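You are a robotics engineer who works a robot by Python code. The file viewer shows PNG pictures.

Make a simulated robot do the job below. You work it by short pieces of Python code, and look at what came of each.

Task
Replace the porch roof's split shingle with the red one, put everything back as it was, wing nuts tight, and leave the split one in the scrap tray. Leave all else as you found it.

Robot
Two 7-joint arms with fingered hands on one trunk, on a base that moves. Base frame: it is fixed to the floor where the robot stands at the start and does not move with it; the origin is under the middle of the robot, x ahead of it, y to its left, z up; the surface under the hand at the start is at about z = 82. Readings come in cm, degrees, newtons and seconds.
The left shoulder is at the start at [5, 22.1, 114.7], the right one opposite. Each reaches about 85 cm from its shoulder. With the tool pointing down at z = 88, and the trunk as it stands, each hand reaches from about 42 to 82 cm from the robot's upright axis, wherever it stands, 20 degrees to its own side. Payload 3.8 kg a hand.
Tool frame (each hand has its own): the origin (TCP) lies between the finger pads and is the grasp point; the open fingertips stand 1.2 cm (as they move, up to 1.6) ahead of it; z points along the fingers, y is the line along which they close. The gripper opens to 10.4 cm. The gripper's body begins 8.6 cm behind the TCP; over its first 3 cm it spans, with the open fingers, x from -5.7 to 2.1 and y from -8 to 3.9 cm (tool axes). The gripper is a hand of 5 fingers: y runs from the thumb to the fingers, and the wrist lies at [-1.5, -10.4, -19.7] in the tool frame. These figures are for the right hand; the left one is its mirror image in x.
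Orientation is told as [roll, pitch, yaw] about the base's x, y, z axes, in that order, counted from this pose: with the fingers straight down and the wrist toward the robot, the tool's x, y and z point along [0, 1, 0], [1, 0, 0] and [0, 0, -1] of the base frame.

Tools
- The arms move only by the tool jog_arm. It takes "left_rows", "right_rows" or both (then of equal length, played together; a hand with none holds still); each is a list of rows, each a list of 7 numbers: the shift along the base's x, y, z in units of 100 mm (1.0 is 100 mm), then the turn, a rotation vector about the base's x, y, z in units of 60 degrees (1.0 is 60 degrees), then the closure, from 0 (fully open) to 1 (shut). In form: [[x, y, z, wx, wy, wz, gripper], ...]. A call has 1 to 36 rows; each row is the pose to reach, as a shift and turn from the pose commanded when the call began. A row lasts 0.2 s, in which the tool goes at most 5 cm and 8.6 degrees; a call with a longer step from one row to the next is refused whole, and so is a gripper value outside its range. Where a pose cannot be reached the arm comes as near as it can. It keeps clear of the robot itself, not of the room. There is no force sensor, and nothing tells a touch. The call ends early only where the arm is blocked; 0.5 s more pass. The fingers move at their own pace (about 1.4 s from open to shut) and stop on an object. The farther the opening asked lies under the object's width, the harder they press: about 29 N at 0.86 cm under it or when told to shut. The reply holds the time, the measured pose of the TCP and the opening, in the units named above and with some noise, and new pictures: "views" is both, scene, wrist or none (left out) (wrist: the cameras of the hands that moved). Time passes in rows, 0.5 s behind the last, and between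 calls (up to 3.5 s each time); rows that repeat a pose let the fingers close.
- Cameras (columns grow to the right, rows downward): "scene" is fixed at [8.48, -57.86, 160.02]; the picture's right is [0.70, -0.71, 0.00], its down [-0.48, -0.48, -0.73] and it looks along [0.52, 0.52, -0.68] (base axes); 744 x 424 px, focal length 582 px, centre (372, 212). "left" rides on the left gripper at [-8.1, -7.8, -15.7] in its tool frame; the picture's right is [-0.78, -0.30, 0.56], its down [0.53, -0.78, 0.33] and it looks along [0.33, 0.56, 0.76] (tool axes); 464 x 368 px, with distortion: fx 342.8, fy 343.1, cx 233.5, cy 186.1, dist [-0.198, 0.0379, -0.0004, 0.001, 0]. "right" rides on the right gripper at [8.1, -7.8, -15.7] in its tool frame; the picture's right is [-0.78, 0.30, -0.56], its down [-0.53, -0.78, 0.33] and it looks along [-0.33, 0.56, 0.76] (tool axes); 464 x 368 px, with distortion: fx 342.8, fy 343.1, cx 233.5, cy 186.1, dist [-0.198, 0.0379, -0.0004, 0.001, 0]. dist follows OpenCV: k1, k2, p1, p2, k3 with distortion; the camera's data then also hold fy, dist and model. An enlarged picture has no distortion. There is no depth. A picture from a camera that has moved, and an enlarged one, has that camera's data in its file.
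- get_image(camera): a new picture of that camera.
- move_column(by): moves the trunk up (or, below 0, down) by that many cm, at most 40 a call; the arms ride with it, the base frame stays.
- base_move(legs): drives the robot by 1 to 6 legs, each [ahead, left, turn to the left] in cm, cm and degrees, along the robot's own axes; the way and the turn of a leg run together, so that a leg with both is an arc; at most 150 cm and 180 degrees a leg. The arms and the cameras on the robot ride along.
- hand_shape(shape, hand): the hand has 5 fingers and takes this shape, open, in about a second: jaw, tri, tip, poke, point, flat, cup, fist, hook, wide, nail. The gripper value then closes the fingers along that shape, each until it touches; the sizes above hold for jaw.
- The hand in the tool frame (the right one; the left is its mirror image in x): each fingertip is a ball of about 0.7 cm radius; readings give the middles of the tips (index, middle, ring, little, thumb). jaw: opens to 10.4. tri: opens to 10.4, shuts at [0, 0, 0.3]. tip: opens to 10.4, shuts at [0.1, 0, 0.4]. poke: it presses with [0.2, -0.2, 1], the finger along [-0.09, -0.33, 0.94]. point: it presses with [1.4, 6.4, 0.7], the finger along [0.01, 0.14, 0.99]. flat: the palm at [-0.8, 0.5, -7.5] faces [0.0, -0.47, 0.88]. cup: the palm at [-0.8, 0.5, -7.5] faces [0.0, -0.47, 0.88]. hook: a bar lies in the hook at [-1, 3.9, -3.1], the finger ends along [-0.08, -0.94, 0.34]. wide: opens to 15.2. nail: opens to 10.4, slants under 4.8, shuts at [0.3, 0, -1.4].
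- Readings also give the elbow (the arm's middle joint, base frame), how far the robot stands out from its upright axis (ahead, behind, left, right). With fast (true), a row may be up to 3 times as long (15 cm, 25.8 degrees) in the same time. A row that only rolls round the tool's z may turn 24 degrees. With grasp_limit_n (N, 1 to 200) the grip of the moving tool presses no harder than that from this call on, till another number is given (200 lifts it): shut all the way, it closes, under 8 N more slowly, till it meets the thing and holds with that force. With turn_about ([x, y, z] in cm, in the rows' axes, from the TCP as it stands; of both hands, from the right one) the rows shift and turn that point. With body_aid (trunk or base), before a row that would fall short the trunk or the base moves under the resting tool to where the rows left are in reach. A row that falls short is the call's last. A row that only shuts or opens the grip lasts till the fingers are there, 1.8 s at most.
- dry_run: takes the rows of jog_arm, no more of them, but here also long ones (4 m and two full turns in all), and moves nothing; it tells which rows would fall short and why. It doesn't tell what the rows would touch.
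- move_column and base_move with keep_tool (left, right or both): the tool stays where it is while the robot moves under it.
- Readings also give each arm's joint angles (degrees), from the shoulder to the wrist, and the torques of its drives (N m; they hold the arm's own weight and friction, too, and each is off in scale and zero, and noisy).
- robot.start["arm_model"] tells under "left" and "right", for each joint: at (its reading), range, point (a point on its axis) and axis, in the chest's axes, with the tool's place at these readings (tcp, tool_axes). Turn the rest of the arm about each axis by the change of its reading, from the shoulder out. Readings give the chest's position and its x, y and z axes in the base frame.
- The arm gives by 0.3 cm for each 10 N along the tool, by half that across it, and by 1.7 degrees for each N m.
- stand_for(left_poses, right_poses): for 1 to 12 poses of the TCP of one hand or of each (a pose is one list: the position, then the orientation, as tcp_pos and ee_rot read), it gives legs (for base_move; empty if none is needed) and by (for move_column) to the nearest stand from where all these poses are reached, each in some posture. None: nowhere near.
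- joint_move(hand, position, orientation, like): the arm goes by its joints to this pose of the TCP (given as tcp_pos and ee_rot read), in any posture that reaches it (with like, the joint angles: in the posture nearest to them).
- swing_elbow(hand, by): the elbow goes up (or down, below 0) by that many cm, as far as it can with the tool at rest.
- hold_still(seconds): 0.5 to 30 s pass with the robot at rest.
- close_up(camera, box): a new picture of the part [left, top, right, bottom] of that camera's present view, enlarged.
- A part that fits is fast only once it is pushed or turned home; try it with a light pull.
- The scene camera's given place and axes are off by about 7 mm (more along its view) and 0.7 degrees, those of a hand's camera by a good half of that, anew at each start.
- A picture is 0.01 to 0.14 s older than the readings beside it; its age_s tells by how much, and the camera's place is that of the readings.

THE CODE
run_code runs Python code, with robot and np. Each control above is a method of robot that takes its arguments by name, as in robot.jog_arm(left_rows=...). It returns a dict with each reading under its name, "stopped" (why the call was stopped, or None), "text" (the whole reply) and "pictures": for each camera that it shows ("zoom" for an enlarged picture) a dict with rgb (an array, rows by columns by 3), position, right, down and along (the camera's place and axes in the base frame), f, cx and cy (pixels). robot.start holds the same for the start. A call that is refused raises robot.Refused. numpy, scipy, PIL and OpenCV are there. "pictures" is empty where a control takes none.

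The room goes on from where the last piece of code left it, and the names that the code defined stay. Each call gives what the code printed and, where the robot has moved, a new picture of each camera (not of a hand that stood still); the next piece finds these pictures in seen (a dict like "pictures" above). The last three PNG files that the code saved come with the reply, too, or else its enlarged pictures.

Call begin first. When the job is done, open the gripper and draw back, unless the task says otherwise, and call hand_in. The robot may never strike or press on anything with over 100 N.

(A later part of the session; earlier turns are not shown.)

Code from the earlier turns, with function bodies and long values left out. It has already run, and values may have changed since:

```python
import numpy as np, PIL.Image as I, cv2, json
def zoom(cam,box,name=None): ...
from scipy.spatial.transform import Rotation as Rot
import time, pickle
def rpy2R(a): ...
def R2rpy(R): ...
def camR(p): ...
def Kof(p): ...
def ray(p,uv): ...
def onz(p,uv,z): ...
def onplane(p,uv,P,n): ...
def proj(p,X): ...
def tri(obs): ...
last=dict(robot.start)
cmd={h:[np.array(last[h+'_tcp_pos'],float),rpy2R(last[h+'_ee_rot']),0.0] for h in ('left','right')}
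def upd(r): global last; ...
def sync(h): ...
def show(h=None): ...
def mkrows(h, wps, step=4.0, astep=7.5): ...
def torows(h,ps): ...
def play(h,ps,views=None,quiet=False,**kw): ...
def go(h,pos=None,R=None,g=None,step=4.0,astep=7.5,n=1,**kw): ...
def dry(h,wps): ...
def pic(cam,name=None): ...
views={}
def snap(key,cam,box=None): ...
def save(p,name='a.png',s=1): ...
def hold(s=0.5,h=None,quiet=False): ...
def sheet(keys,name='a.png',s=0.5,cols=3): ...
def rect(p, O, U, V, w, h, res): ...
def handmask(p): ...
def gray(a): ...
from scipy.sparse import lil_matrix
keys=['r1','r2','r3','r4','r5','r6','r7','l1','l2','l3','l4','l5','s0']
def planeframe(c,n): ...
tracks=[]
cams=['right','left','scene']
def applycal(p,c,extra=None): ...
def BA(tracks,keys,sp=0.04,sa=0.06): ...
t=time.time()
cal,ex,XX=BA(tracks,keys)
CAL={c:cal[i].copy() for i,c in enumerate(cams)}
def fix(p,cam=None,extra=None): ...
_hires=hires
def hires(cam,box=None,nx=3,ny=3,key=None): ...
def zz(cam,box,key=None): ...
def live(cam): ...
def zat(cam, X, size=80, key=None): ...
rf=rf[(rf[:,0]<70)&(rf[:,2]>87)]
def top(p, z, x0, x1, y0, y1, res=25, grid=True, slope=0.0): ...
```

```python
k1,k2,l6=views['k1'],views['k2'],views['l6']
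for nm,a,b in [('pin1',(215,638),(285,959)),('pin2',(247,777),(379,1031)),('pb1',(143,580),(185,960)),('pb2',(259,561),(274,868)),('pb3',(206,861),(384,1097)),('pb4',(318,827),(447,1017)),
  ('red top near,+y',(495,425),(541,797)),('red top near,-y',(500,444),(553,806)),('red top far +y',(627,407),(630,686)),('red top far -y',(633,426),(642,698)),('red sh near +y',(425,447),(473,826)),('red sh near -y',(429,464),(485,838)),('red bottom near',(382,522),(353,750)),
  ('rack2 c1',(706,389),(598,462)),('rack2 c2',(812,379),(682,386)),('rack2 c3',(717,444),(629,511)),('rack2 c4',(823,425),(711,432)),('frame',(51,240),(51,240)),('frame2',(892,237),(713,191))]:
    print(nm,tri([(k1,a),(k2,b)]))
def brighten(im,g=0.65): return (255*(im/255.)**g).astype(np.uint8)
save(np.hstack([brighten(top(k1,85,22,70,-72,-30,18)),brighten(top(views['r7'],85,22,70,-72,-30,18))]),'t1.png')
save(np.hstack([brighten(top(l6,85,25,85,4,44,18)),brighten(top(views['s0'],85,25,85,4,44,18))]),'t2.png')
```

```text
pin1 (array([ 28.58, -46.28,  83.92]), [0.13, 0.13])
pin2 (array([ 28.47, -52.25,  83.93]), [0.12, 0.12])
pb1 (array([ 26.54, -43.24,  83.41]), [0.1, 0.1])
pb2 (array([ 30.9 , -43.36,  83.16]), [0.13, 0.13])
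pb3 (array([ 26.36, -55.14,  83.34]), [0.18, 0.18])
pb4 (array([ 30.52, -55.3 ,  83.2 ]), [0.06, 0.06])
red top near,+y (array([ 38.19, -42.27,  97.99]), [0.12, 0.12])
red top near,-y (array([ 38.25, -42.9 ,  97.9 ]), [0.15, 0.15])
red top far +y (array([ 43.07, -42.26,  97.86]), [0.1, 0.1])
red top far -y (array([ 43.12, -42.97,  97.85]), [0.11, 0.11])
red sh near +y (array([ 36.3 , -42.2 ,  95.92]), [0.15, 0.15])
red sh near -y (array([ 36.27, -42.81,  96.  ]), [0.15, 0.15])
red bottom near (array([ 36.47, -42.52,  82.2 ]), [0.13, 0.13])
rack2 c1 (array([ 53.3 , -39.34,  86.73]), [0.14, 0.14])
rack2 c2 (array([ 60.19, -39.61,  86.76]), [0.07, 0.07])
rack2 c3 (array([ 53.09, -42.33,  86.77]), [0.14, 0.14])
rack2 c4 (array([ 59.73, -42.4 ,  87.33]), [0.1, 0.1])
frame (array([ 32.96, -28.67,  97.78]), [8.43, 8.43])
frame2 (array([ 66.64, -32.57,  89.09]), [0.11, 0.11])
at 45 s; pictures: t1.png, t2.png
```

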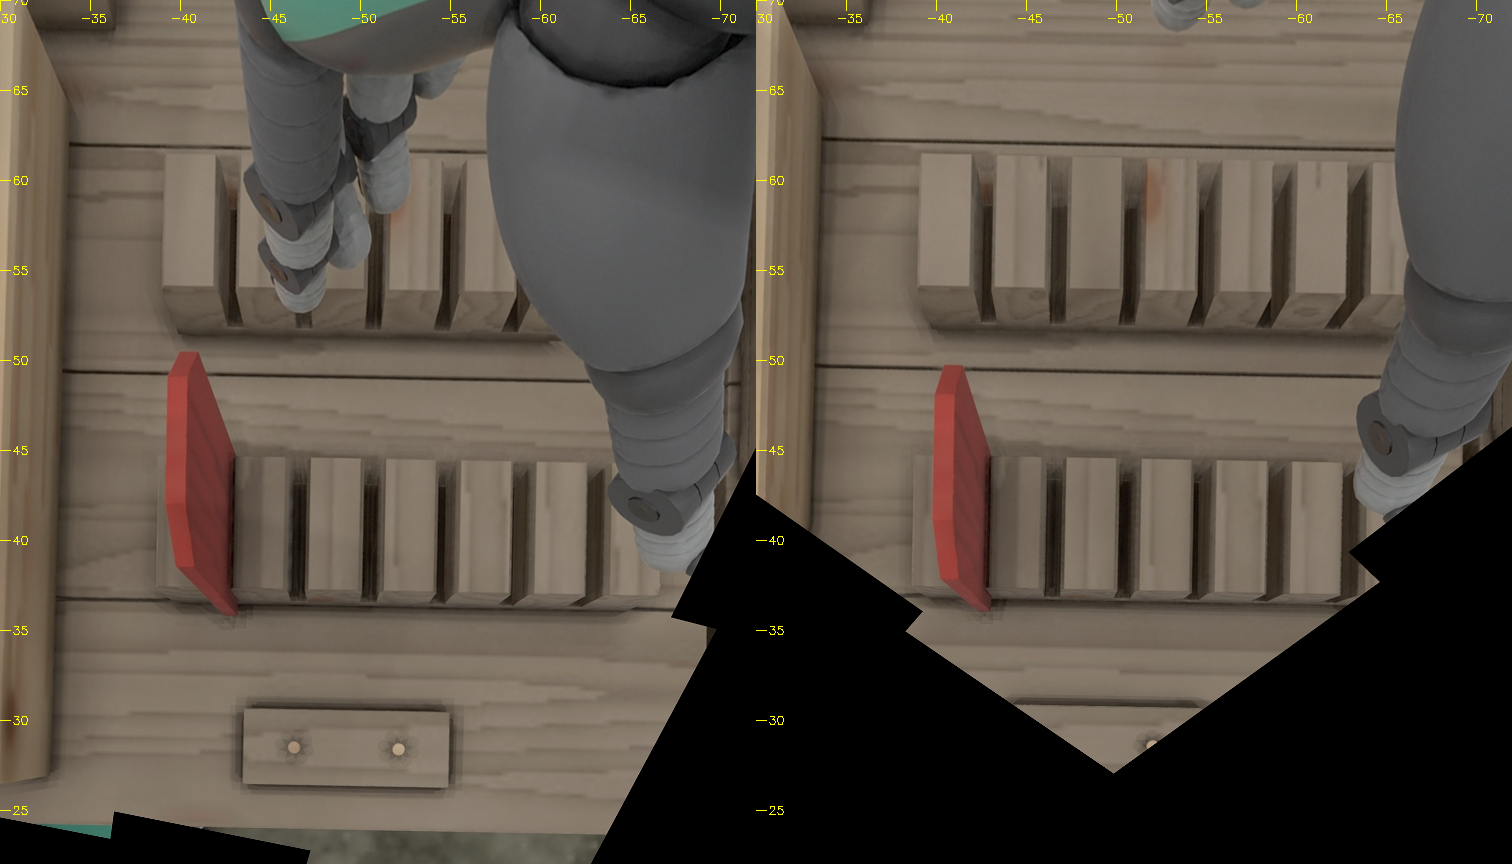

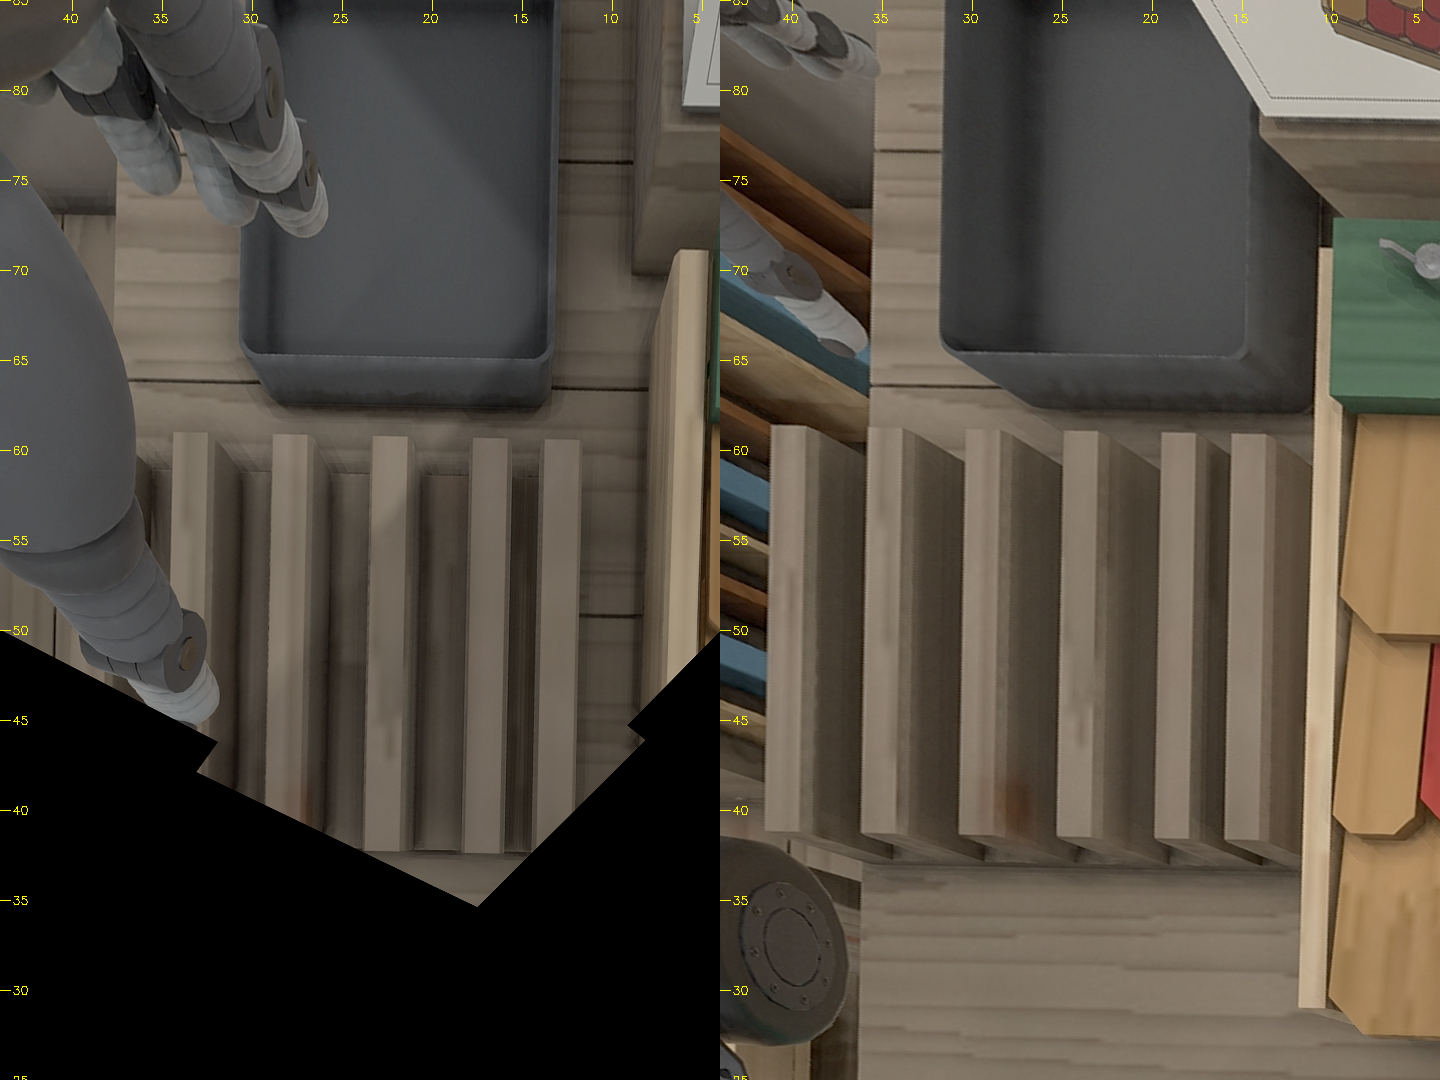

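```python
nR=np.array([64.8,-24.4,90.8]); nL=np.array([65.4,0,90.8])
ims=[]
for k,(p_,a_) in {'n1':([58,-30,103],[0,10,20]),'n2':([62,-30,100],[0,0,80])}.items():
    d=dry('right',[(p_,a_)]).split('\n')[0]
    if not d.startswith('every'): print(k,d); continue
    go('right',p_,a_,quiet=True); hold(1.0,'right'); ims.append(zat('right',nR,78,k)['rgb'])
for k,(p_,a_) in {'n3':([58,6,103],[0,10,-20]),'n4':([62,6,100],[0,0,-80])}.items():
    d=dry('left',[(p_,a_)]).split('\n')[0]
    if not d.startswith('every'): print(k,d); continue
    go('left',p_,a_,quiet=True); hold(1.0,'left'); ims.append(zat('left',nL,78,k)['rgb'])
def grid(ims,name='g.png',cols=2,s=1,g=0.75):
    h=max(i.shape[0] for i in ims); w=max(i.shape[1] for i in ims)
    ims=[np.pad(i,((0,h-i.shape[0]),(0,w-i.shape[1]),(0,0))) for i in ims]
    while len(ims)%cols: ims.append(ims[0]*0)
    save(brighten(np.vstack([np.hstack(ims[i:i+cols]) for i in range(0,len(ims),cols)]),g),name,s)
grid(ims,s=1.5)
```

```text
right pos [58.14, -30.27, 103.4] rot [0.1, 9.9, 19.9] w 10.36 q [-51.2, 122.9, 63.4, 85.7, 103.7, -64.3, 5.6] err [ 0.14 -0.27  0.4 ] t 47.2
right pos [61.94, -29.92, 100.03] rot [0.1, 0.2, 80.1] w 10.36 q [-67.6, 140.0, 67.7, 44.4, 143.1, -82.0, -80.9] err [-0.06  0.08  0.03] t 50.5
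left pos [57.94, 5.81, 102.8] rot [0.1, 9.9, -20.1] w 10.34 q [97.3, 29.6, -73.5, 86.0, 72.4, -83.8, 34.6] err [-0.06 -0.19 -0.2 ] t 53.2
left pos [61.95, 5.78, 99.79] rot [0.0, -0.3, -80.2] w 10.34 q [89.1, 22.2, -62.4, 58.4, 97.2, -80.2, -47.3] err [-0.05 -0.22 -0.21] t 56.4
at 56 s; pictures: scene, right, left, g.png
```

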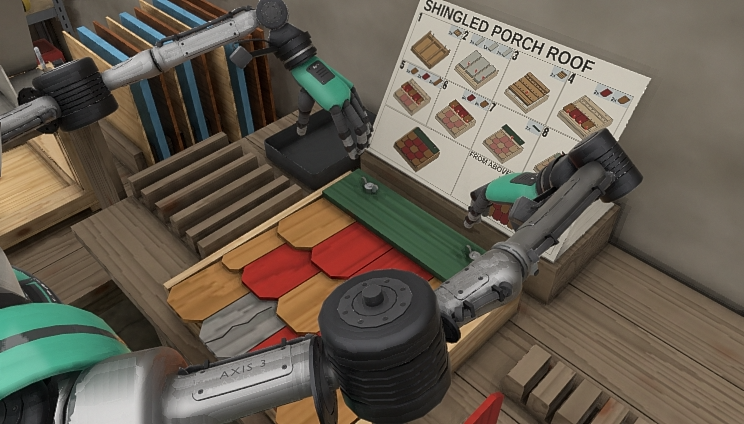

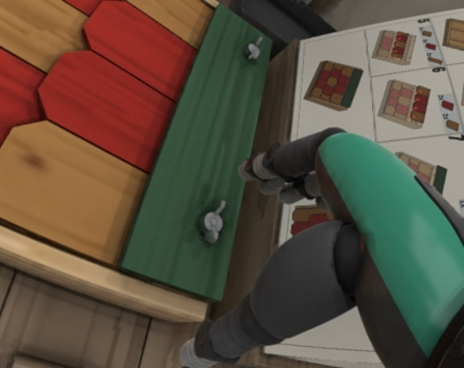

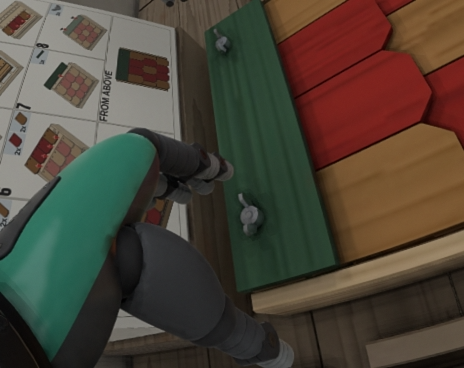

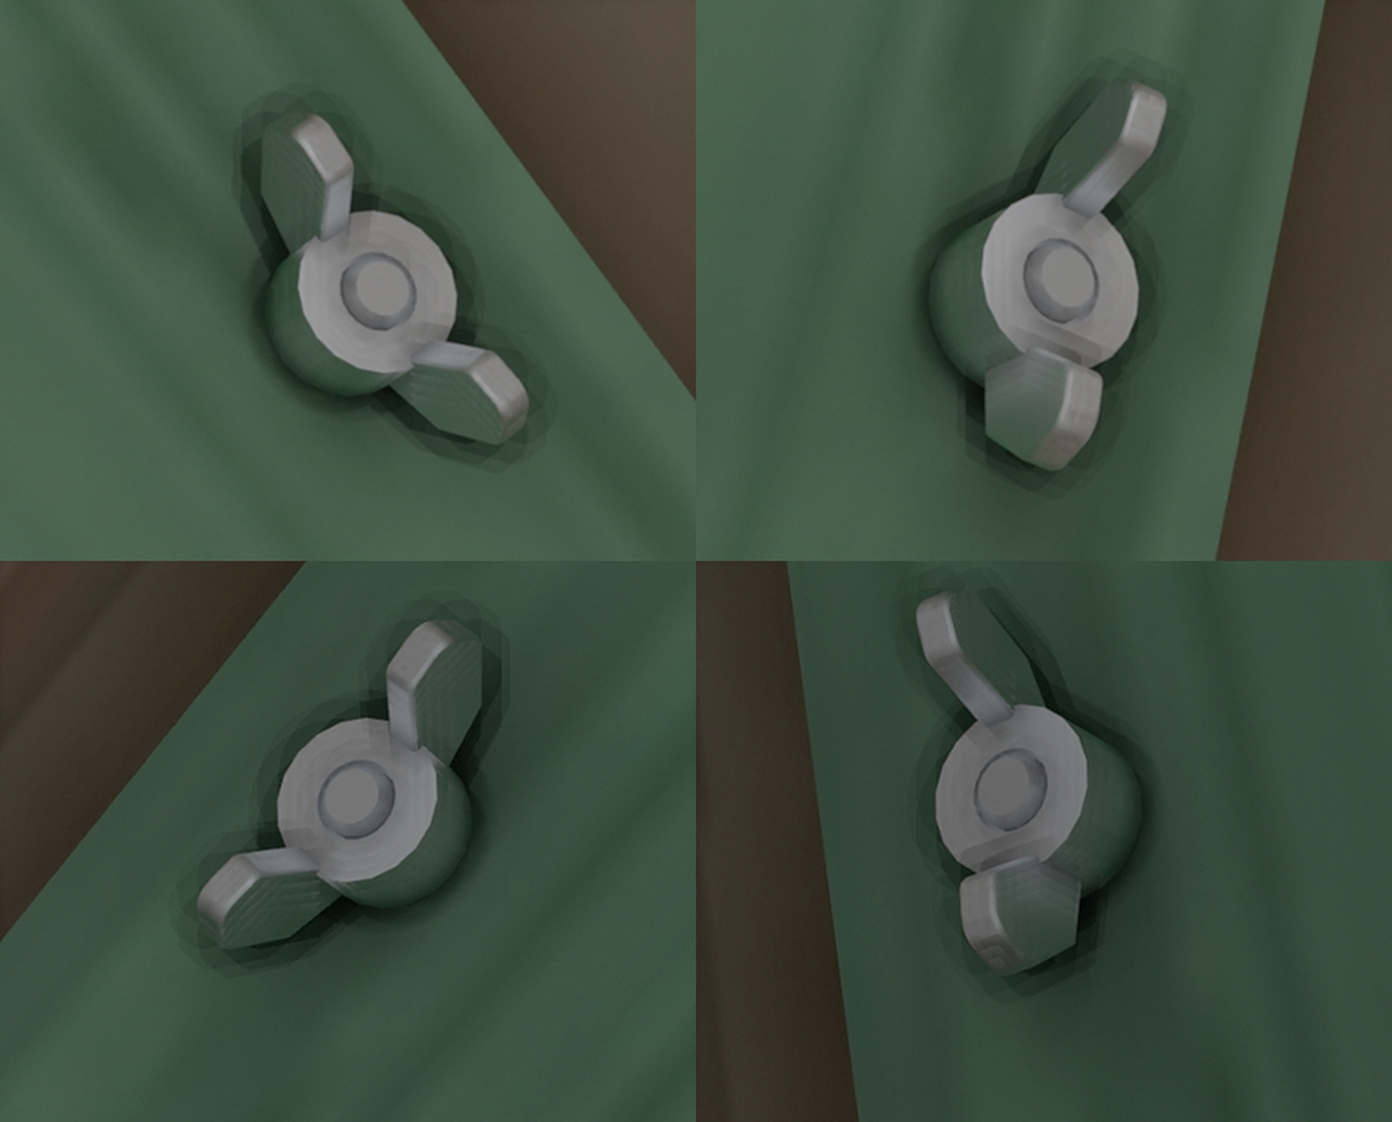

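```python
print([views[k]['rgb'].shape for k in ('n1','n2','n3','n4')])
def gp(x,y,s=1.5,w=464,h=374): 
    x=(x+.5)/s-.5;y=(y+.5)/s-.5; return (x%w,y%h)
n1,n2,n3,n4=[views[k] for k in ('n1','n2','n3','n4')]
for nm,a,b in [('hubtop',(378,291),(1060,280)),('studtop',(383,287),(1068,277)),('wing+y top outer',(312,120),(1150,90)),('wing+y top inner',(342,170),(1138,148)),('wing-y top inner',(483,358),(1083,370)),('wing-y top outer',(520,400),(1085,425)),('wing-y outer low',(490,441),(1040,465)),('wing -y low',(430,415),(986,428))]:
    print('R',nm,tri([(n1,gp(*a)),(n2,gp(*b))]))
for nm,a,b in [('hubtop',(357,799),(1011,790)),('studtop',(352,795),(1003,787)),('wing-y top outer',(432,626),(932,600)),('wing-y top inner',(399,676),(941,659)),('wing+y top inner',(240,862),(979,878)),('wing+y top outer',(205,903),(980,932))]:
    print('L',nm,tri([(n3,gp(*a)),(n4,gp(*b))]))
h=tri([(n1,gp(378,291)),(n2,gp(1060,280))])[0]
print('hub dia',np.linalg.norm(onz(n1,gp(299,285),h[2])-onz(n1,gp(457,297),h[2])),'hole',np.linalg.norm(onz(n1,gp(341,289),h[2])-onz(n1,gp(417,294),h[2])),'wing thick',np.linalg.norm(onz(n2,gp(1066,366),h[2]+1)-onz(n2,gp(1102,374),h[2]+1)))
r1,r5,s0=views['r1'],views['r5'],views['s0']
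print('ridge',tri([(r1,(421,106)),(r5,(511,198))]),tri([(l6,(986,254)),(r1,(549,100))]),tri([(k1,(906,199)),(k2,(718,145))]),tri([(k1,(781,199)),(k2,(600,221))]),tri([(l6,(1116,355)),(r1,(421,106))]))
```

```text
[(374, 464, 3), (374, 464, 3), (374, 464, 3), (374, 464, 3)]
R hubtop (array([ 64.71, -24.61,  91.3 ]), [0.01, 0.01])
R studtop (array([ 64.72, -24.61,  91.43]), [0.01, 0.01])
R wing+y top outer (array([ 64.79, -22.81,  92.33]), [0.05, 0.05])
R wing+y top inner (array([ 64.81, -23.39,  92.19]), [0.01, 0.01])
R wing-y top inner (array([ 64.7 , -25.81,  92.24]), [0.04, 0.04])
R wing-y top outer (array([ 64.71, -26.38,  92.39]), [0.0, 0.0])
R wing-y outer low (array([ 64.65, -26.59,  91.55]), [0.1, 0.1])
R wing -y low (array([ 64.63, -26.02,  90.55]), [0.02, 0.02])
L hubtop (array([65.47, -0.47, 91.1 ]), [0.01, 0.01])
L studtop (array([65.48, -0.47, 91.23]), [0.01, 0.01])
L wing-y top outer (array([65.47, -2.3 , 92.08]), [0.02, 0.02])
L wing-y top inner (array([65.54, -1.71, 91.92]), [0.01, 0.01])
L wing+y top inner (array([65.51,  0.77, 92.12]), [0.04, 0.04])
L wing+y top outer (array([65.54,  1.33, 92.17]), [0.01, 0.01])
hub dia 1.7754755126169284 hole 0.8545415796691458 wing thick 0.3931205371914628
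ridge (array([59.49,  5.81, 89.75]), [0.08, 0.08]) (array([68.64,  5.3 , 89.96]), [0.1, 0.1]) (array([ 67.33, -30.86,  90.2 ]), [0.12, 0.12]) (array([ 59.22, -30.34,  89.39]), [0.16, 0.16]) (array([59.29,  5.59, 90.  ]), [0.09, 0.09])
at 56 s; pictures: none, as the robot has not moved
```

```python
go('left',[50,16,106],[0,0,-40],quiet=True)
go('right',[55,-26,104],[0,0,20],quiet=True)
def shape(h,s):
    r=upd(robot.hand_shape(shape=s,hand=h)); cmd[h][2]=0.0
    if r['stopped']: print('STOPPED',r['stopped'])
    return r
def grip(h,g,quiet=True,**kw):
    r=play(h,[(cmd[h][0],cmd[h][1],g)],quiet=True,**kw)
    if not quiet: print(g,'w',r[h+'_grip_width'],r[h+'_fingertips'])
    return r
TIPS={}
for s in ['tri','tip','nail','jaw']:
    r=shape('right',s); print(s,r['right_grip_width'],r['right_fingertips'])
    for g in [0.15,0.5,0.65,0.8,1.0]:
        r=grip('right',g,quiet=False); TIPS[s,g]=(r['right_grip_width'],np.array(r['right_fingertips']))
        if g==0.8: views['sh_'+s]=zz('right',[130,100,400,330]); views['shs_'+s]=zat('scene',cmd['right'][0]+[0,0,4],170)
grid([views['sh_'+s]['rgb'] for s in ['tri','tip','nail','jaw']],'g1.png')
grid([views['shs_'+s]['rgb'] for s in ['tri','tip','nail','jaw']],'g2.png')
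```

```text
tri 10.21 [[0.8, 5.84, 0.24], [-0.89, 5.87, 0.44], [-2.5, -0.71, -5.33], [-3.61, -0.95, -5.66], [0.0, -5.93, 0.14]]
0.15 w 8.91 [[0.76, 4.9, 0.5], [-0.99, 5.12, 0.38], [-2.55, -0.68, -5.56], [-3.61, -0.79, -6.32], [0.01, -4.76, 0.39]]
0.5 w 5.12 [[0.79, 3.26, 0.38], [-0.89, 3.27, 0.44], [-2.48, -0.7, -5.48], [-3.54, -0.79, -6.2], [-0.05, -3.3, 0.33]]
0.65 w 3.6 [[0.84, 2.48, 0.35], [-0.87, 2.53, 0.22], [-2.49, -0.72, -5.6], [-3.54, -0.79, -6.2], [0.0, -2.37, 0.23]]
0.8 w 1.94 [[0.83, 1.71, 0.37], [-0.86, 1.75, 0.39], [-2.5, -0.7, -5.53], [-3.54, -0.79, -6.2], [0.1, -1.69, 0.3]]
1.0 w 0.0 [[0.77, 0.54, 0.39], [-0.83, 0.3, 0.33], [-2.47, -0.69, -5.83], [-3.55, -0.77, -6.47], [0.05, 0.01, 0.15]]
tip 9.59 [[0.31, 5.53, 0.36], [-0.89, -0.36, -4.54], [-2.55, -0.77, -5.68], [-3.54, -0.79, -6.22], [0.05, -5.24, 0.39]]
0.15 w 8.82 [[-0.02, 5.22, 0.43], [-0.88, -0.39, -4.75], [-2.49, -0.79, -5.48], [-3.75, -0.85, -6.21], [0.01, -5.14, 0.29]]
0.5 w 4.36 [[0.1, 2.69, 0.41], [-0.88, -0.39, -4.79], [-2.47, -0.7, -5.58], [-3.61, -0.8, -6.22], [-0.02, -2.75, 0.35]]
0.65 w 3.53 [[-0.01, 2.48, 0.33], [-0.82, -0.38, -4.68], [-2.5, -0.65, -5.48], [-3.63, -0.84, -6.17], [0.07, -2.51, 0.29]]
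0.8 w 1.91 [[-0.05, 1.69, 0.33], [-0.82, -0.38, -4.68], [-2.5, -0.65, -5.48], [-3.63, -0.84, -6.17], [-0.01, -1.79, 0.29]]
1.0 w 0.03 [[0.54, 0.0, 0.33], [-0.93, -0.36, -4.94], [-2.44, -0.7, -5.69], [-3.66, -0.89, -6.34], [-0.11, -0.68, 0.27]]
nail 9.39 [[0.0, 5.44, 0.41], [-0.87, -0.4, -4.68], [-2.61, -0.68, -5.59], [-3.65, -0.82, -6.28], [0.07, -5.57, 0.26]]
0.15 w 9.23 [[-0.04, 4.69, 0.44], [-0.87, -0.4, -4.68], [-2.51, -0.64, -5.5], [-3.52, -0.66, -6.16], [0.0, -5.07, 0.42]]
0.5 w 5.3 [[0.03, 2.82, -1.16], [-0.93, -0.37, -4.89], [-2.56, -0.7, -5.68], [-3.62, -0.74, -6.3], [-0.05, -2.99, -1.04]]
0.65 w 3.52 [[0.24, 2.3, -1.55], [-0.93, -0.37, -4.89], [-2.44, -0.64, -5.59], [-3.65, -0.85, -6.25], [0.11, -2.49, -1.6]]
0.8 w 2.0 [[0.27, 1.56, -1.43], [-0.93, -0.37, -4.89], [-2.44, -0.64, -5.59], [-3.6, -0.81, -6.28], [0.15, -1.74, -1.63]]
1.0 w 0.01 [[0.4, 0.51, -1.38], [-0.93, -0.37, -4.89], [-2.45, -0.7, -5.55], [-3.6, -0.81, -6.28], [0.23, -0.75, -1.31]]
jaw 9.57 [[0.63, 5.54, 0.37], [-1.11, 5.6, 0.55], [-2.81, 5.45, 0.05], [-4.35, 4.57, -1.39], [-0.07, -5.66, 0.18]]
0.15 w 8.68 [[0.59, 5.11, 0.44], [-1.11, 5.23, 0.37], [-2.76, 5.24, -0.12], [-4.32, 5.19, -1.64], [0.01, -5.15, 0.37]]
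0.5 w 5.15 [[0.58, 3.32, 0.44], [-1.14, 3.43, 0.4], [-2.66, 3.38, 0.03], [-4.2, 3.58, -1.23], [-0.01, -3.28, 0.28]]
0.65 w 3.65 [[0.6, 2.49, 0.47], [-1.08, 2.53, 0.38], [-2.67, 2.56, 0.0], [-4.26, 2.81, -1.19], [-0.03, -2.66, 0.33]]
0.8 w 1.99 [[0.59, 1.36, 0.24], [-1.13, 1.63, 0.34], [-2.69, 1.82, 0.01], [-4.2, 1.94, -1.15], [0.03, -1.43, 0.17]]
1.0 w 0.0 [[0.54, 0.37, 0.44], [-1.09, 0.18, 0.41], [-2.75, 0.36, 0.03], [-4.29, 0.54, -1.15], [0.02, -0.37, 0.26]]
at 89 s; pictures: scene, right, left, g1.png, g2.png
```

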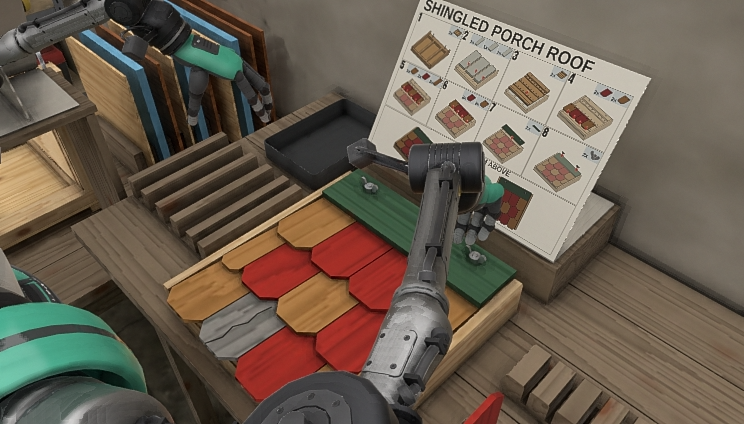

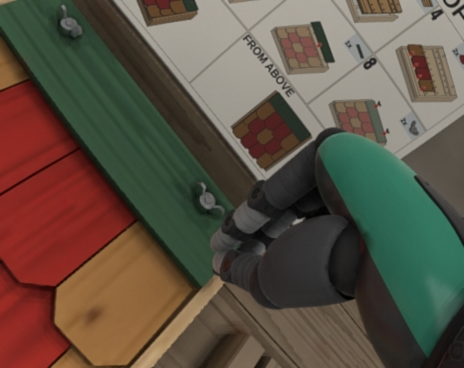

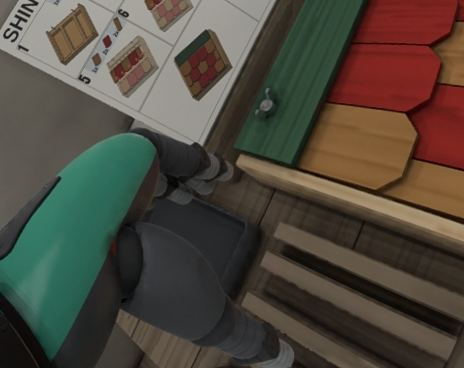

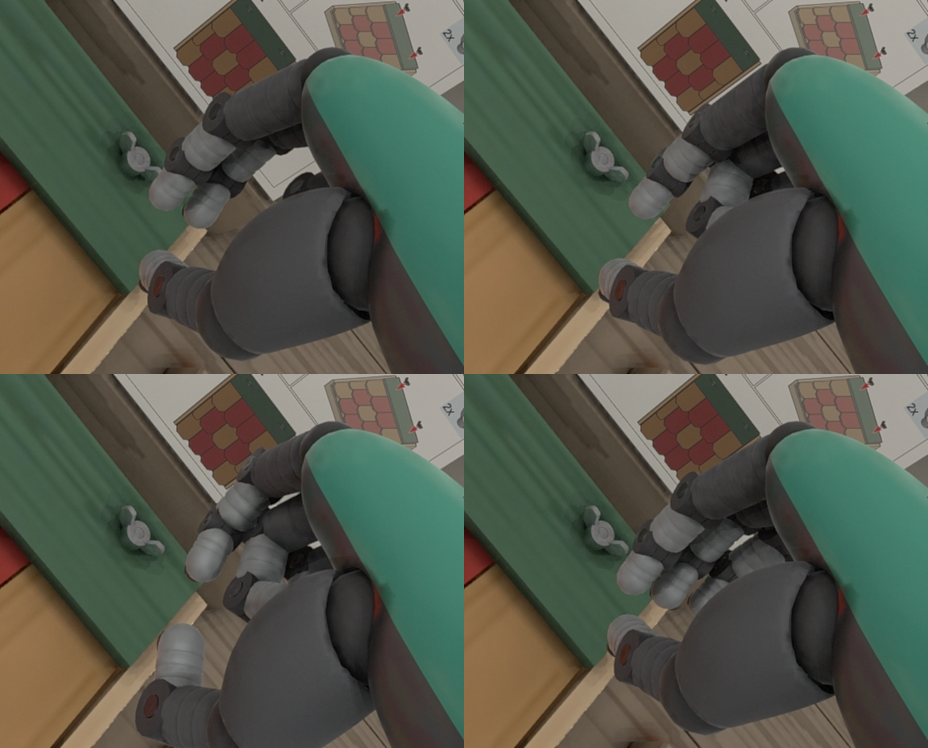

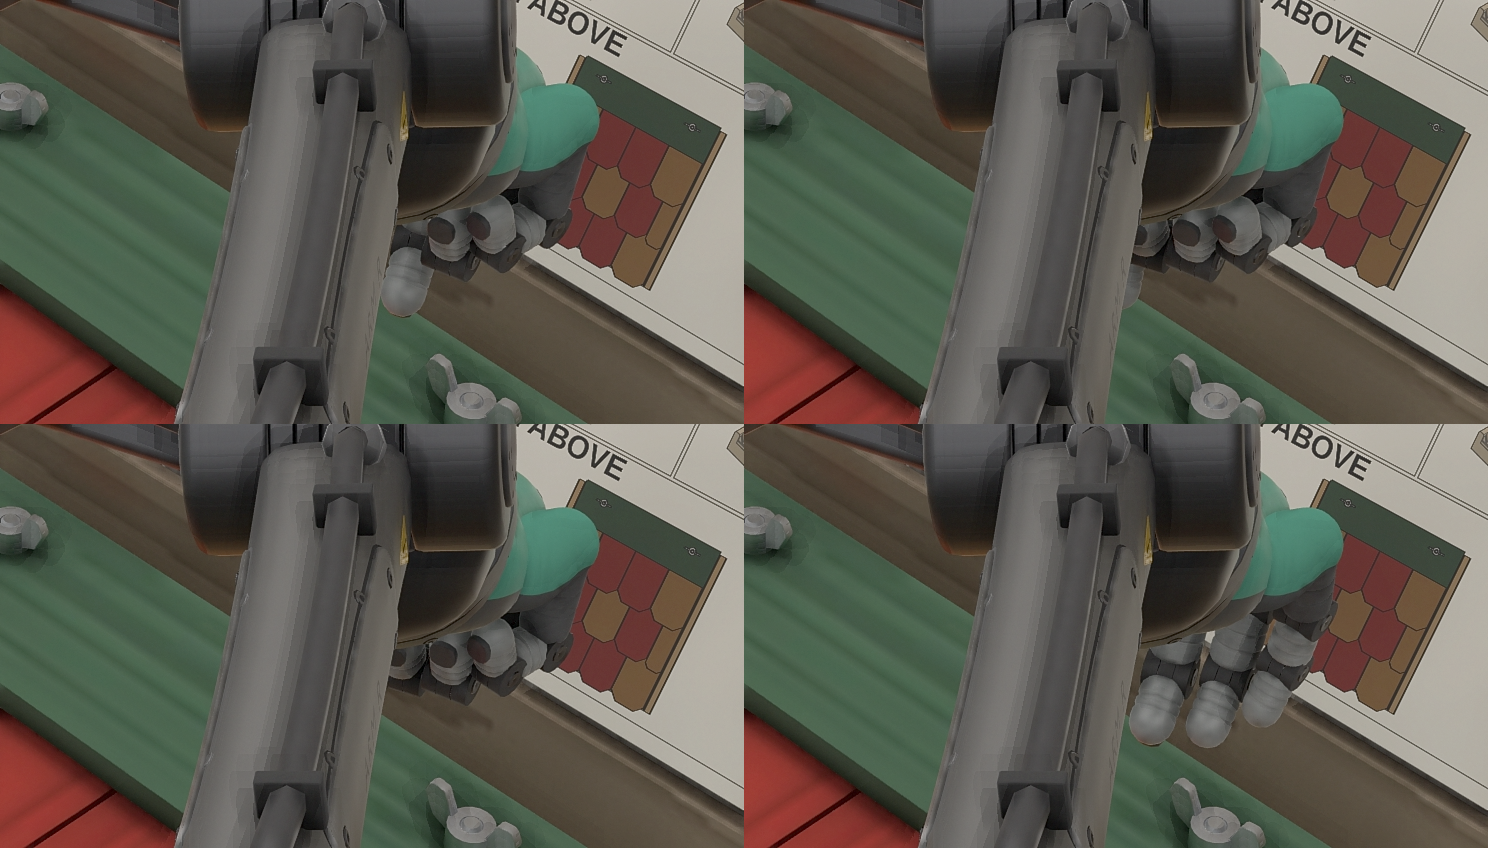

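```python
shape('right','tri'); grip('right',0.62)
NR=np.array([64.72,-24.61]); NL=np.array([65.47,-0.47])
def meas(h): return np.array(last[h+'_tcp_pos'],float),rpy2R(last[h+'_ee_rot'])
def settle(h,pos,R=None,tol=0.04,it=4,rot=True,quiet=False):
    pos=np.array(pos,float)
    if R is not None and np.shape(R)==(3,): R=rpy2R(R)
    for i in range(it):
        p,Rm=meas(h); e=pos-p
        er=Rot.from_matrix(R@Rm.T).as_rotvec() if (R is not None and rot) else np.zeros(3)
        if np.linalg.norm(e)<tol and np.degrees(np.linalg.norm(er))<0.2: break
        if np.linalg.norm(e)>1.0: print('settle: large error',e); break
        if np.degrees(np.linalg.norm(er))<0.2: er*=0
        play(h,[(cmd[h][0]+e,Rot.from_rotvec(er).as_matrix()@cmd[h][1],cmd[h][2])]*2,quiet=True)
    if not quiet: print(h,'at',last[h+'_tcp_pos'],last[h+'_ee_rot'],'off',meas(h)[0]-pos,'cmd off',cmd[h][0]-pos,'w',last[h+'_grip_width'])
def goto(h,pos,R=None,g=None,**kw):
    r=go(h,pos,R,g,quiet=True,**kw)
    if not r['stopped']: settle(h,pos,R)
    return r
P=np.r_[NR,96.5]
print(dry('right',[(P,[0,0,a]) for a in (0,-30,-62,-30,0,30,60,90,118)]))
```

```text
right hand would fall short: row 3, 8, 9 (row 3: joint 1, 2 at its end (1 is at the shoulder); short by 0.2 cm and 8.0 degrees; no clear posture reaches the last pose from here; it does with the base 10.0 cm ahead and 0.0 to the left; it does with the tool turned by [-9.0, -29.0, 0.0] degrees about the base axes; with body_aid the robot looks for a place from which the rows are in reach)
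right fingertips at the last pose, as now bent (base frame): [[62.7, -22.6, 96.2], [64.2, -21.9, 96.2], [67.2, -24.1, 102.2], [68.2, -23.6, 102.8], [65.9, -27.0, 96.3]]
at 92 s; pictures: scene, right
```

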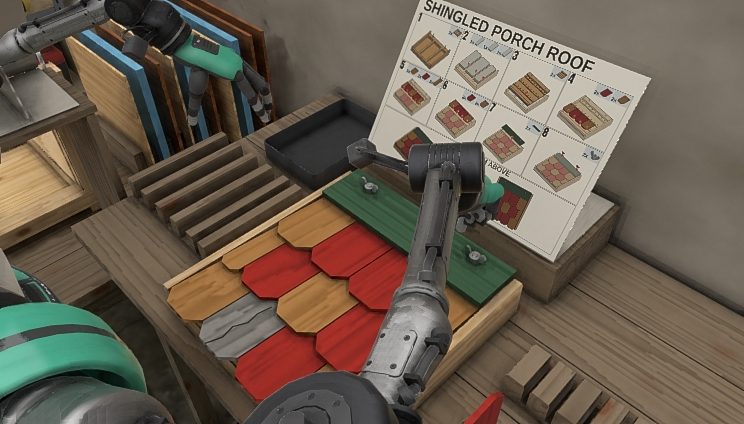

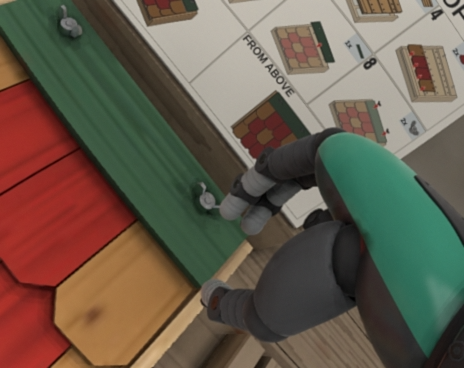

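```python
AM=robot.start['arm_model']
def rodr(a,t):
    K=np.array([[0,-a[2],a[1]],[a[2],0,-a[0]],[-a[1],a[0],0]]); return np.eye(3)+np.sin(t)*K+(1-np.cos(t))*K@K
MD={}
for h in AM:
    m=AM[h]; ax=np.array(m['axis']); ax/=np.linalg.norm(ax,axis=1,keepdims=True)
    u,s,vt=np.linalg.svd(np.array(m['tool_axes']).T)
    MD[h]=dict(at=np.array(m['at']),pt=np.array(m['point']),ax=ax,tcp=np.array(m['tcp']),R=u@vt,rng=np.array(m['range']))
def chest():
    u,s,vt=np.linalg.svd(np.array(last['chest axes']).T); return np.array(last['chest position']),u@vt
def fk(h,q,ch=None):
    m=MD[h]; c,Rc=ch or chest(); R=Rc.copy(); t=c.copy(); pts=[];axs=[]
    for i in range(7):
        pts.append(R@m['pt'][i]+t); axs.append(R@m['ax'][i])
        Ri=rodr(m['ax'][i],np.radians(q[i]-m['at'][i])); t=t+R@(m['pt'][i]-Ri@m['pt'][i]); R=R@Ri
    return R@m['tcp']+t,R@m['R'],np.array(pts),np.array(axs)
def ik(h,p,R,q0,ch=None,it=60,margin=3):
    q=np.array(q0,float); lo,hi=MD[h]['rng'].T; lo=lo+margin;hi=hi-margin; ch=ch or chest()
    for i in range(it):
        P,Rr,pts,axs=fk(h,q,ch); e=np.r_[p-P,20*Rot.from_matrix(R@Rr.T).as_rotvec()]
        if np.linalg.norm(e)<0.02: break
        J=np.vstack([np.cross(axs,P-pts).T,20*axs.T]); free=np.ones(7,bool)
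        for _ in range(3):
            Jf=J*free; dq=np.degrees(Jf.T@np.linalg.solve(Jf@Jf.T+1.0*np.eye(6),e))
            bad=((q<=lo)&(dq<0))|((q>=hi)&(dq>0))
            if not bad.any(): break
            free&=~bad
        dq*=min(1,20/max(abs(dq).max(),1e-9)); q=np.clip(q+dq,lo,hi)
    return q,np.linalg.norm(e)
for h in ('left','right'):
    P,Rr,pts,axs=fk(h,last[h+'_joint angles']); print(P,last[h+'_tcp_pos'],R2rpy(Rr),last[h+'_ee_rot'],pts[3],last[h+'_elbow'],last[h+'_joint angles'])
print(np.linalg.norm(pts[3]-pts[1]),np.linalg.norm(pts[5]-pts[3]))
rng=np.random.default_rng(0)
def sols(h,p,R,n=25,ch=None):
    out=[]
    for i in range(n):
        lo,hi=MD[h]['rng'].T; q,e=ik(h,np.array(p,float),R,rng.uniform(lo,hi),ch)
        if e<0.1: out.append(q)
    return out
for a in (-90,-60,-30,0,30,60,90,120):
    ss=sols('right',np.r_[NR,91.2],rpy2R([0,0,a]))
    lo,hi=MD['right']['rng'].T
    ss.sort(key=lambda q:-np.minimum(q-lo,hi-q).min())
    print(a,len(ss),[(np.round(q),np.round(fk('right',q)[2][3])) for q in ss[:2]])
```

```text
[ 49.79  16.01 106.16] [49.79, 15.92, 106.11] [ -0.08  -0.19 -40.08] [-0.1, -0.2, -40.1] [ 21.78  46.3  113.75] [21.83, 46.17, 113.96] [89.5, 60.3, -61.3, 112.9, 86.9, -74.8, 11.9]
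[ 54.87 -25.85 104.1 ] [54.9, -25.97, 103.97] [ 0.31 -0.12 19.89] [0.3, -0.1, 19.8] [ 16.53 -46.15 126.92] [16.57, -46.23, 126.91] [-27.5, 120.8, 38.3, 105.2, 103.5, -46.4, 17.2]
29.35612893073185 32.93532832302429
-90 8 [(array([ 108.,   15., -123.,   49.,  -94.,   93.,  -58.]), array([ 34., -27., 118.])), (array([ 107.,   15., -119.,   49.,   82.,  -95.,  121.]), array([ 34., -27., 118.]))]
-60 11 [(array([ 109.,   29., -115.,   72.,   69.,  -83.,  106.]), array([ 32., -34., 119.])), (array([ 101.,   32., -102.,   72.,   59.,  -89.,  103.]), array([ 31., -35., 116.]))]
-30 15 [(array([ 104.,   42., -105.,   84.,   58.,  -70.,   81.]), array([ 29., -40., 116.])), (array([ 49.,   4.,  -7.,  84., -12., -93.,  30.]), array([ 26., -24.,  95.]))]
0 16 [(array([ 93.,  50., -89.,  86.,  63., -57.,  43.]), array([ 26., -43., 113.])), (array([ 75.,  48., -64.,  86.,  53., -67.,  37.]), array([ 25., -42., 108.]))]
30 14 [(array([ 83.,  50., -73.,  77.,  83., -56.,  -6.]), array([ 26., -42., 110.])), (array([ 72.,  46., -56.,  77.,  74., -63.,  -7.]), array([ 25., -41., 107.]))]
60 8 [(array([ 101.,   42., -103.,   57.,  -52.,   58.,  123.]), array([ 29., -40., 115.])), (array([ 73.,  37., -47.,  57.,  86., -77., -50.]), array([ 28., -38., 106.]))]
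90 0 []
120 0 []
at 92 s; pictures: none, as the robot has not moved
```

```python
r=upd(robot.move_column(by=-6,keep_tool='both')); print(r['text'])
```

```text
time: 93.6
left_tcp_pos: [49.84, 15.89, 106.3]
left_ee_rot: [-0.1, -0.4, -39.9]
left_grip_width: 10.34
left_shape: jaw
left_fingertips: [[-0.57, 5.81, 0.28], [1.1, 5.91, 0.34], [2.87, 6.07, 0.07], [4.3, 5.68, -1.85], [0.01, -5.91, 0.22]]
left_joint angles: [99.8, 58.1, -55.4, 111.9, 91.8, -84.3, 14.3]
left_joint torques: [13.56, 2.79, 7.95, -0.28, -0.21, 0.76, -0.3]
left_elbow: [24.89, 45.36, 108.79]
right_tcp_pos: [54.9, -26.0, 104.19]
right_ee_rot: [0.3, -0.1, 19.8]
right_grip_width: 3.92
right_shape: tri
right_fingertips: [[0.8, 2.73, 0.42], [-0.85, 2.71, 0.37], [-2.53, -0.73, -5.55], [-3.58, -0.83, -6.2], [0.09, -2.77, 0.28]]
right_joint angles: [-15.4, 118.9, 41.9, 105.6, 107.8, -56.5, 16.0]
right_joint torques: [10.14, 6.79, 7.31, -3.53, -0.25, 0.68, -0.04]
right_elbow: [16.67, -46.92, 121.31]
trunk travel left (down, up): [-16.5, 29.1]
robot x, y, heading: [0.46, -0.14, -0.2]
stands out: [61.3, 31.6, 53.3, 54.5]
chest position: [3.26, 0.07, 108.83]
chest axes: [[0.9756, -0.0001, -0.2194], [0.0001, 1.0, -0.0001], [0.2194, 0.0001, 0.9756]]
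at 94 s; pictures: scene
```

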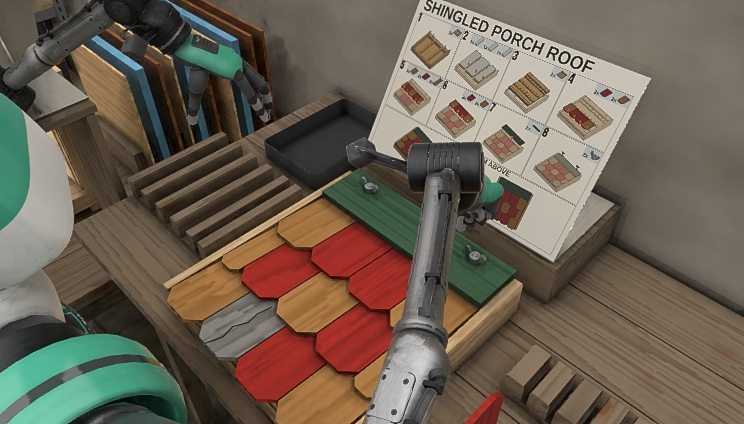

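```python
def best(h,p,R,n=25,ch=None,k=2):
    ss=sols(h,p,R,n,ch); lo,hi=MD[h]['rng'].T
    ss.sort(key=lambda q:-np.minimum(q-lo,hi-q).min()); return ss[:k]
for a in (-100,-90,75,90,100):
    print(a,[(np.round(q),np.round(fk('right',q)[2][3])) for q in best('right',np.r_[NR,91.2],rpy2R([0,0,a]))])
r=upd(robot.swing_elbow(hand='right',by=-12)); print(r['stopped'],r['right_joint angles'],r['right_elbow'])
print(dry('right',[(P0_,[0,0,a]) for P0_ in [np.r_[NR,96.5]] for a in (0,-30,-60,-92,-60,-30,0,30,60,88)]))
```

```text
-100 [(array([ 112.,   19., -103.,   51., -106.,  111.,  -54.]), array([ 36., -29., 112.])), (array([  81.,  -20.,   23.,   51.,  108.,  112., -101.]), array([ 34., -13., 100.]))]
-90 [(array([ 124.,   18., -125.,   60.,   91.,  -98.,  123.]), array([ 34., -29., 117.])), (array([ 120.,   20., -118.,   60.,  -95.,  101.,  -57.]), array([ 35., -30., 115.]))]
75 [(array([103.,  42., -85.,  54., -60.,  78., 115.]), array([ 31., -39., 108.])), (array([101.,  41., -80.,  54., -63.,  79., 116.]), array([ 31., -39., 108.]))]
90 [(array([ 110.,   32., -103.,   38.,  138.,  -86.,  -86.]), array([ 33., -35., 111.])), (array([ 99.,  32., -71.,  38., 111., -93., -81.]), array([ 33., -35., 107.]))]
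100 [(array([ 108.,   20., -104.,   17.,  139.,  -99., -101.]), array([ 35., -29., 110.])), (array([ 105.,   20.,  -90.,   17.,  126., -100., -100.]), array([ 36., -29., 109.]))]
None [-64.4, 111.5, 101.8, 105.6, 89.5, -76.1, 19.2] [20.17, -48.18, 111.58]
right hand would fall short: row 4, 5 (row 4: joint 1, 2 at its end (1 is at the shoulder); short by 0.1 cm and 26.0 degrees; another posture of the arm reaches the last pose; with body_aid the robot looks for a place from which the rows are in reach)
right fingertips at the last pose, as now bent (base frame): [[63.9, -21.9, 96.1], [65.6, -21.9, 96.1], [67.0, -25.4, 102.1], [68.1, -25.5, 102.7], [64.5, -27.3, 96.2]]
at 96 s; pictures: scene
```

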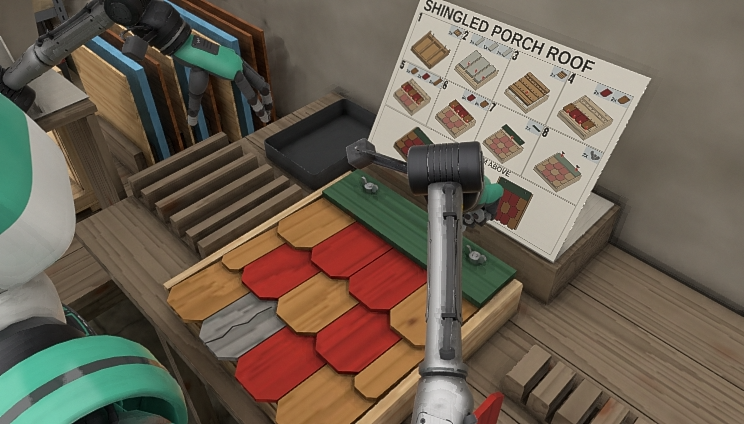

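```python
go('right',[46,-36,112],[0,0,20])
q0=np.array(last['right_joint angles'])
p_,R_=meas('right')
q1,e=ik('right',p_,R_,[85,70,-55,110,85,-75,15]); print(q0,q1,e)
for t in np.linspace(0,1,7):
    P,Rr,pts,_=fk('right',q0+(q1-q0)*t); print(P,R2rpy(Rr),pts[3])
```

```text
right pos [45.4, -35.81, 112.12] rot [0.4, -0.3, 19.9] w 3.92 q [-46.7, 96.0, 98.9, 106.9, 102.0, -89.4, 7.3] err [-0.6   0.19  0.12] t 96.8
[-46.7  96.   98.9 106.9 102.  -89.4   7.3] [ 96.7   81.3  -41.37 106.6   97.92 -94.09   7.97] 0.0054659557733696415
[ 45.33 -35.68 112.05] [ 0.36 -0.24 19.98] [ 11.93 -50.8  111.58]
[ 44.38 -38.09 112.26] [-0.15 -0.19 16.32] [ 10.35 -51.03 111.52]
[ 43.68 -39.75 111.93] [ 0.97 -0.5  13.9 ] [  9.4  -51.22 110.62]
[ 43.54 -40.2  111.37] [ 2.67 -0.87 13.36] [  9.42 -51.29 109.42]
[ 43.97 -39.4  111.02] [ 3.74 -1.11 14.7 ] [ 10.4  -51.22 108.56]
[ 44.72 -37.71 111.24] [ 3.16 -1.   17.27] [ 11.99 -50.99 108.57]
[ 45.4  -35.81 112.12] [ 0.41 -0.3  19.9 ] [ 13.59 -50.63 109.71]
at 97 s; pictures: scene, right
```

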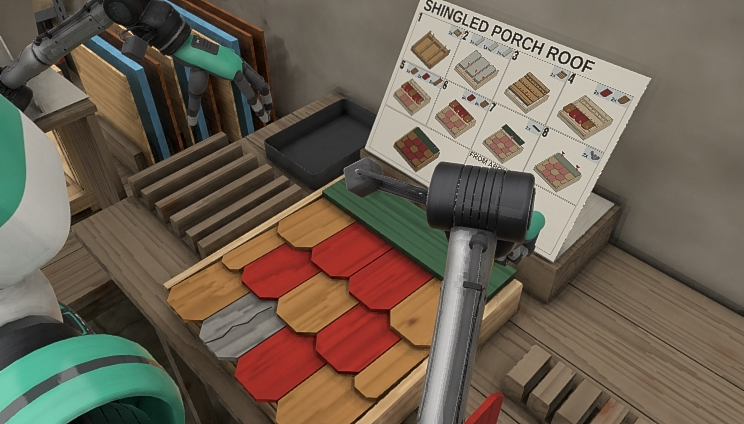

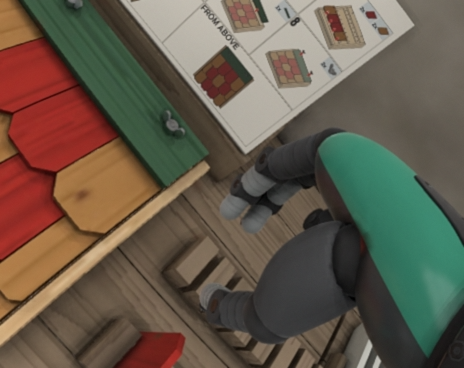

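```python
def jmove(h,p,a,like=None):
    if np.shape(a)==(3,3): a=R2rpy(a)
    kw=dict(hand=h,position=[float(x) for x in p],orientation=[float(x) for x in a])
    if like is not None: kw['like']=[float(x) for x in like]
    r=upd(robot.joint_move(**kw)); cmd[h][0]=np.array(p,float); cmd[h][1]=rpy2R(a)
    if r['stopped']: print('STOPPED',r['stopped']); sync(h)
    show(h); return r
jmove('right',[46,-36,112],[0,0,20],[115,75,-70,106,98,-90,8])
go('right',np.r_[NR,97],[0,0,0])
print(dry('right',[(None,[0,0,a]) for a in (-30,-60,-92,-60,-30,0,30,60,88)]))
```

```text
STOPPED stopped (left hand): the arm was blocked; the commanded pose is now the measured one
right pos [44.44, -39.84, 110.5] rot [3.9, -0.7, 14.5] w 3.91 q [-48.7, 90.3, 101.7, 105.7, 102.3, -90.1, 7.2] err [0. 0. 0.] t 100.3
STOPPED stopped in row 8 (left hand): the arm was blocked; the commanded pose is now the measured one
time: 102.2
left_tcp_pos: [49.78, 15.75, 105.96]
left_ee_rot: [0.1, -0.3, -40.1]
left_grip_width: 10.34
left_shape: jaw
left_fingertips: [[-0.57, 5.81, 0.28], [1.1, 5.91, 0.34], [2.87, 6.07, 0.07], [4.3, 5.68, -1.85], [0.01, -5.91, 0.22]]
left_joint angles: [100.4, 58.1, -55.2, 111.9, 91.9, -84.5, 14.3]
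left_joint torques: [12.69, 3.42, 7.77, -0.27, -0.27, 0.63, -0.17]
left_elbow: [25.0, 45.71, 108.24]
right_tcp_pos: [60.23, -28.22, 99.73]
right_ee_rot: [0.9, 0.6, 3.0]
right_grip_width: 3.9
right_shape: tri
right_fingertips: [[0.92, 2.75, 0.43], [-0.85, 2.71, 0.37], [-2.51, -0.71, -5.57], [-3.58, -0.83, -6.2], [0.09, -2.77, 0.28]]
right_joint angles: [-47.3, 118.2, 72.6, 98.1, 85.3, -66.0, 35.3]
right_joint torques: [12.53, 4.16, 8.3, -2.12, -0.44, 0.51, -0.08]
right_elbow: [22.14, -46.63, 114.69]
right joints allow a turn about the tool's z of: [90.0, -100.0]
trunk travel left (down, up): [-16.0, 29.7]
robot x, y, heading: [0.45, -0.16, -0.2]
stands out: [66.6, 31.6, 53.1, 53.9]
chest position: [3.46, -0.29, 108.26]
chest axes: [[0.9743, 0.0003, -0.2252], [0.0003, 1.0, 0.0025], [0.2252, -0.0025, 0.9743]]
stopped in row 8 (left hand): the arm was blocked; the commanded pose is now the measured one
right pos [60.23, -28.22, 99.73] rot [0.9, 0.6, 3.0] w 3.9 q [-47.3, 118.2, 72.6, 98.1, 85.3, -66.0, 35.3] err [0. 0. 0.] t 102.2
every row is in reach
right fingertips at the last pose, as now bent (base frame): [[59.6, -25.2, 99.2], [61.4, -25.3, 99.2], [62.9, -28.7, 105.2], [64.0, -28.9, 105.9], [60.3, -30.7, 99.4]]
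at 102 s; pictures: scene, right, left
```

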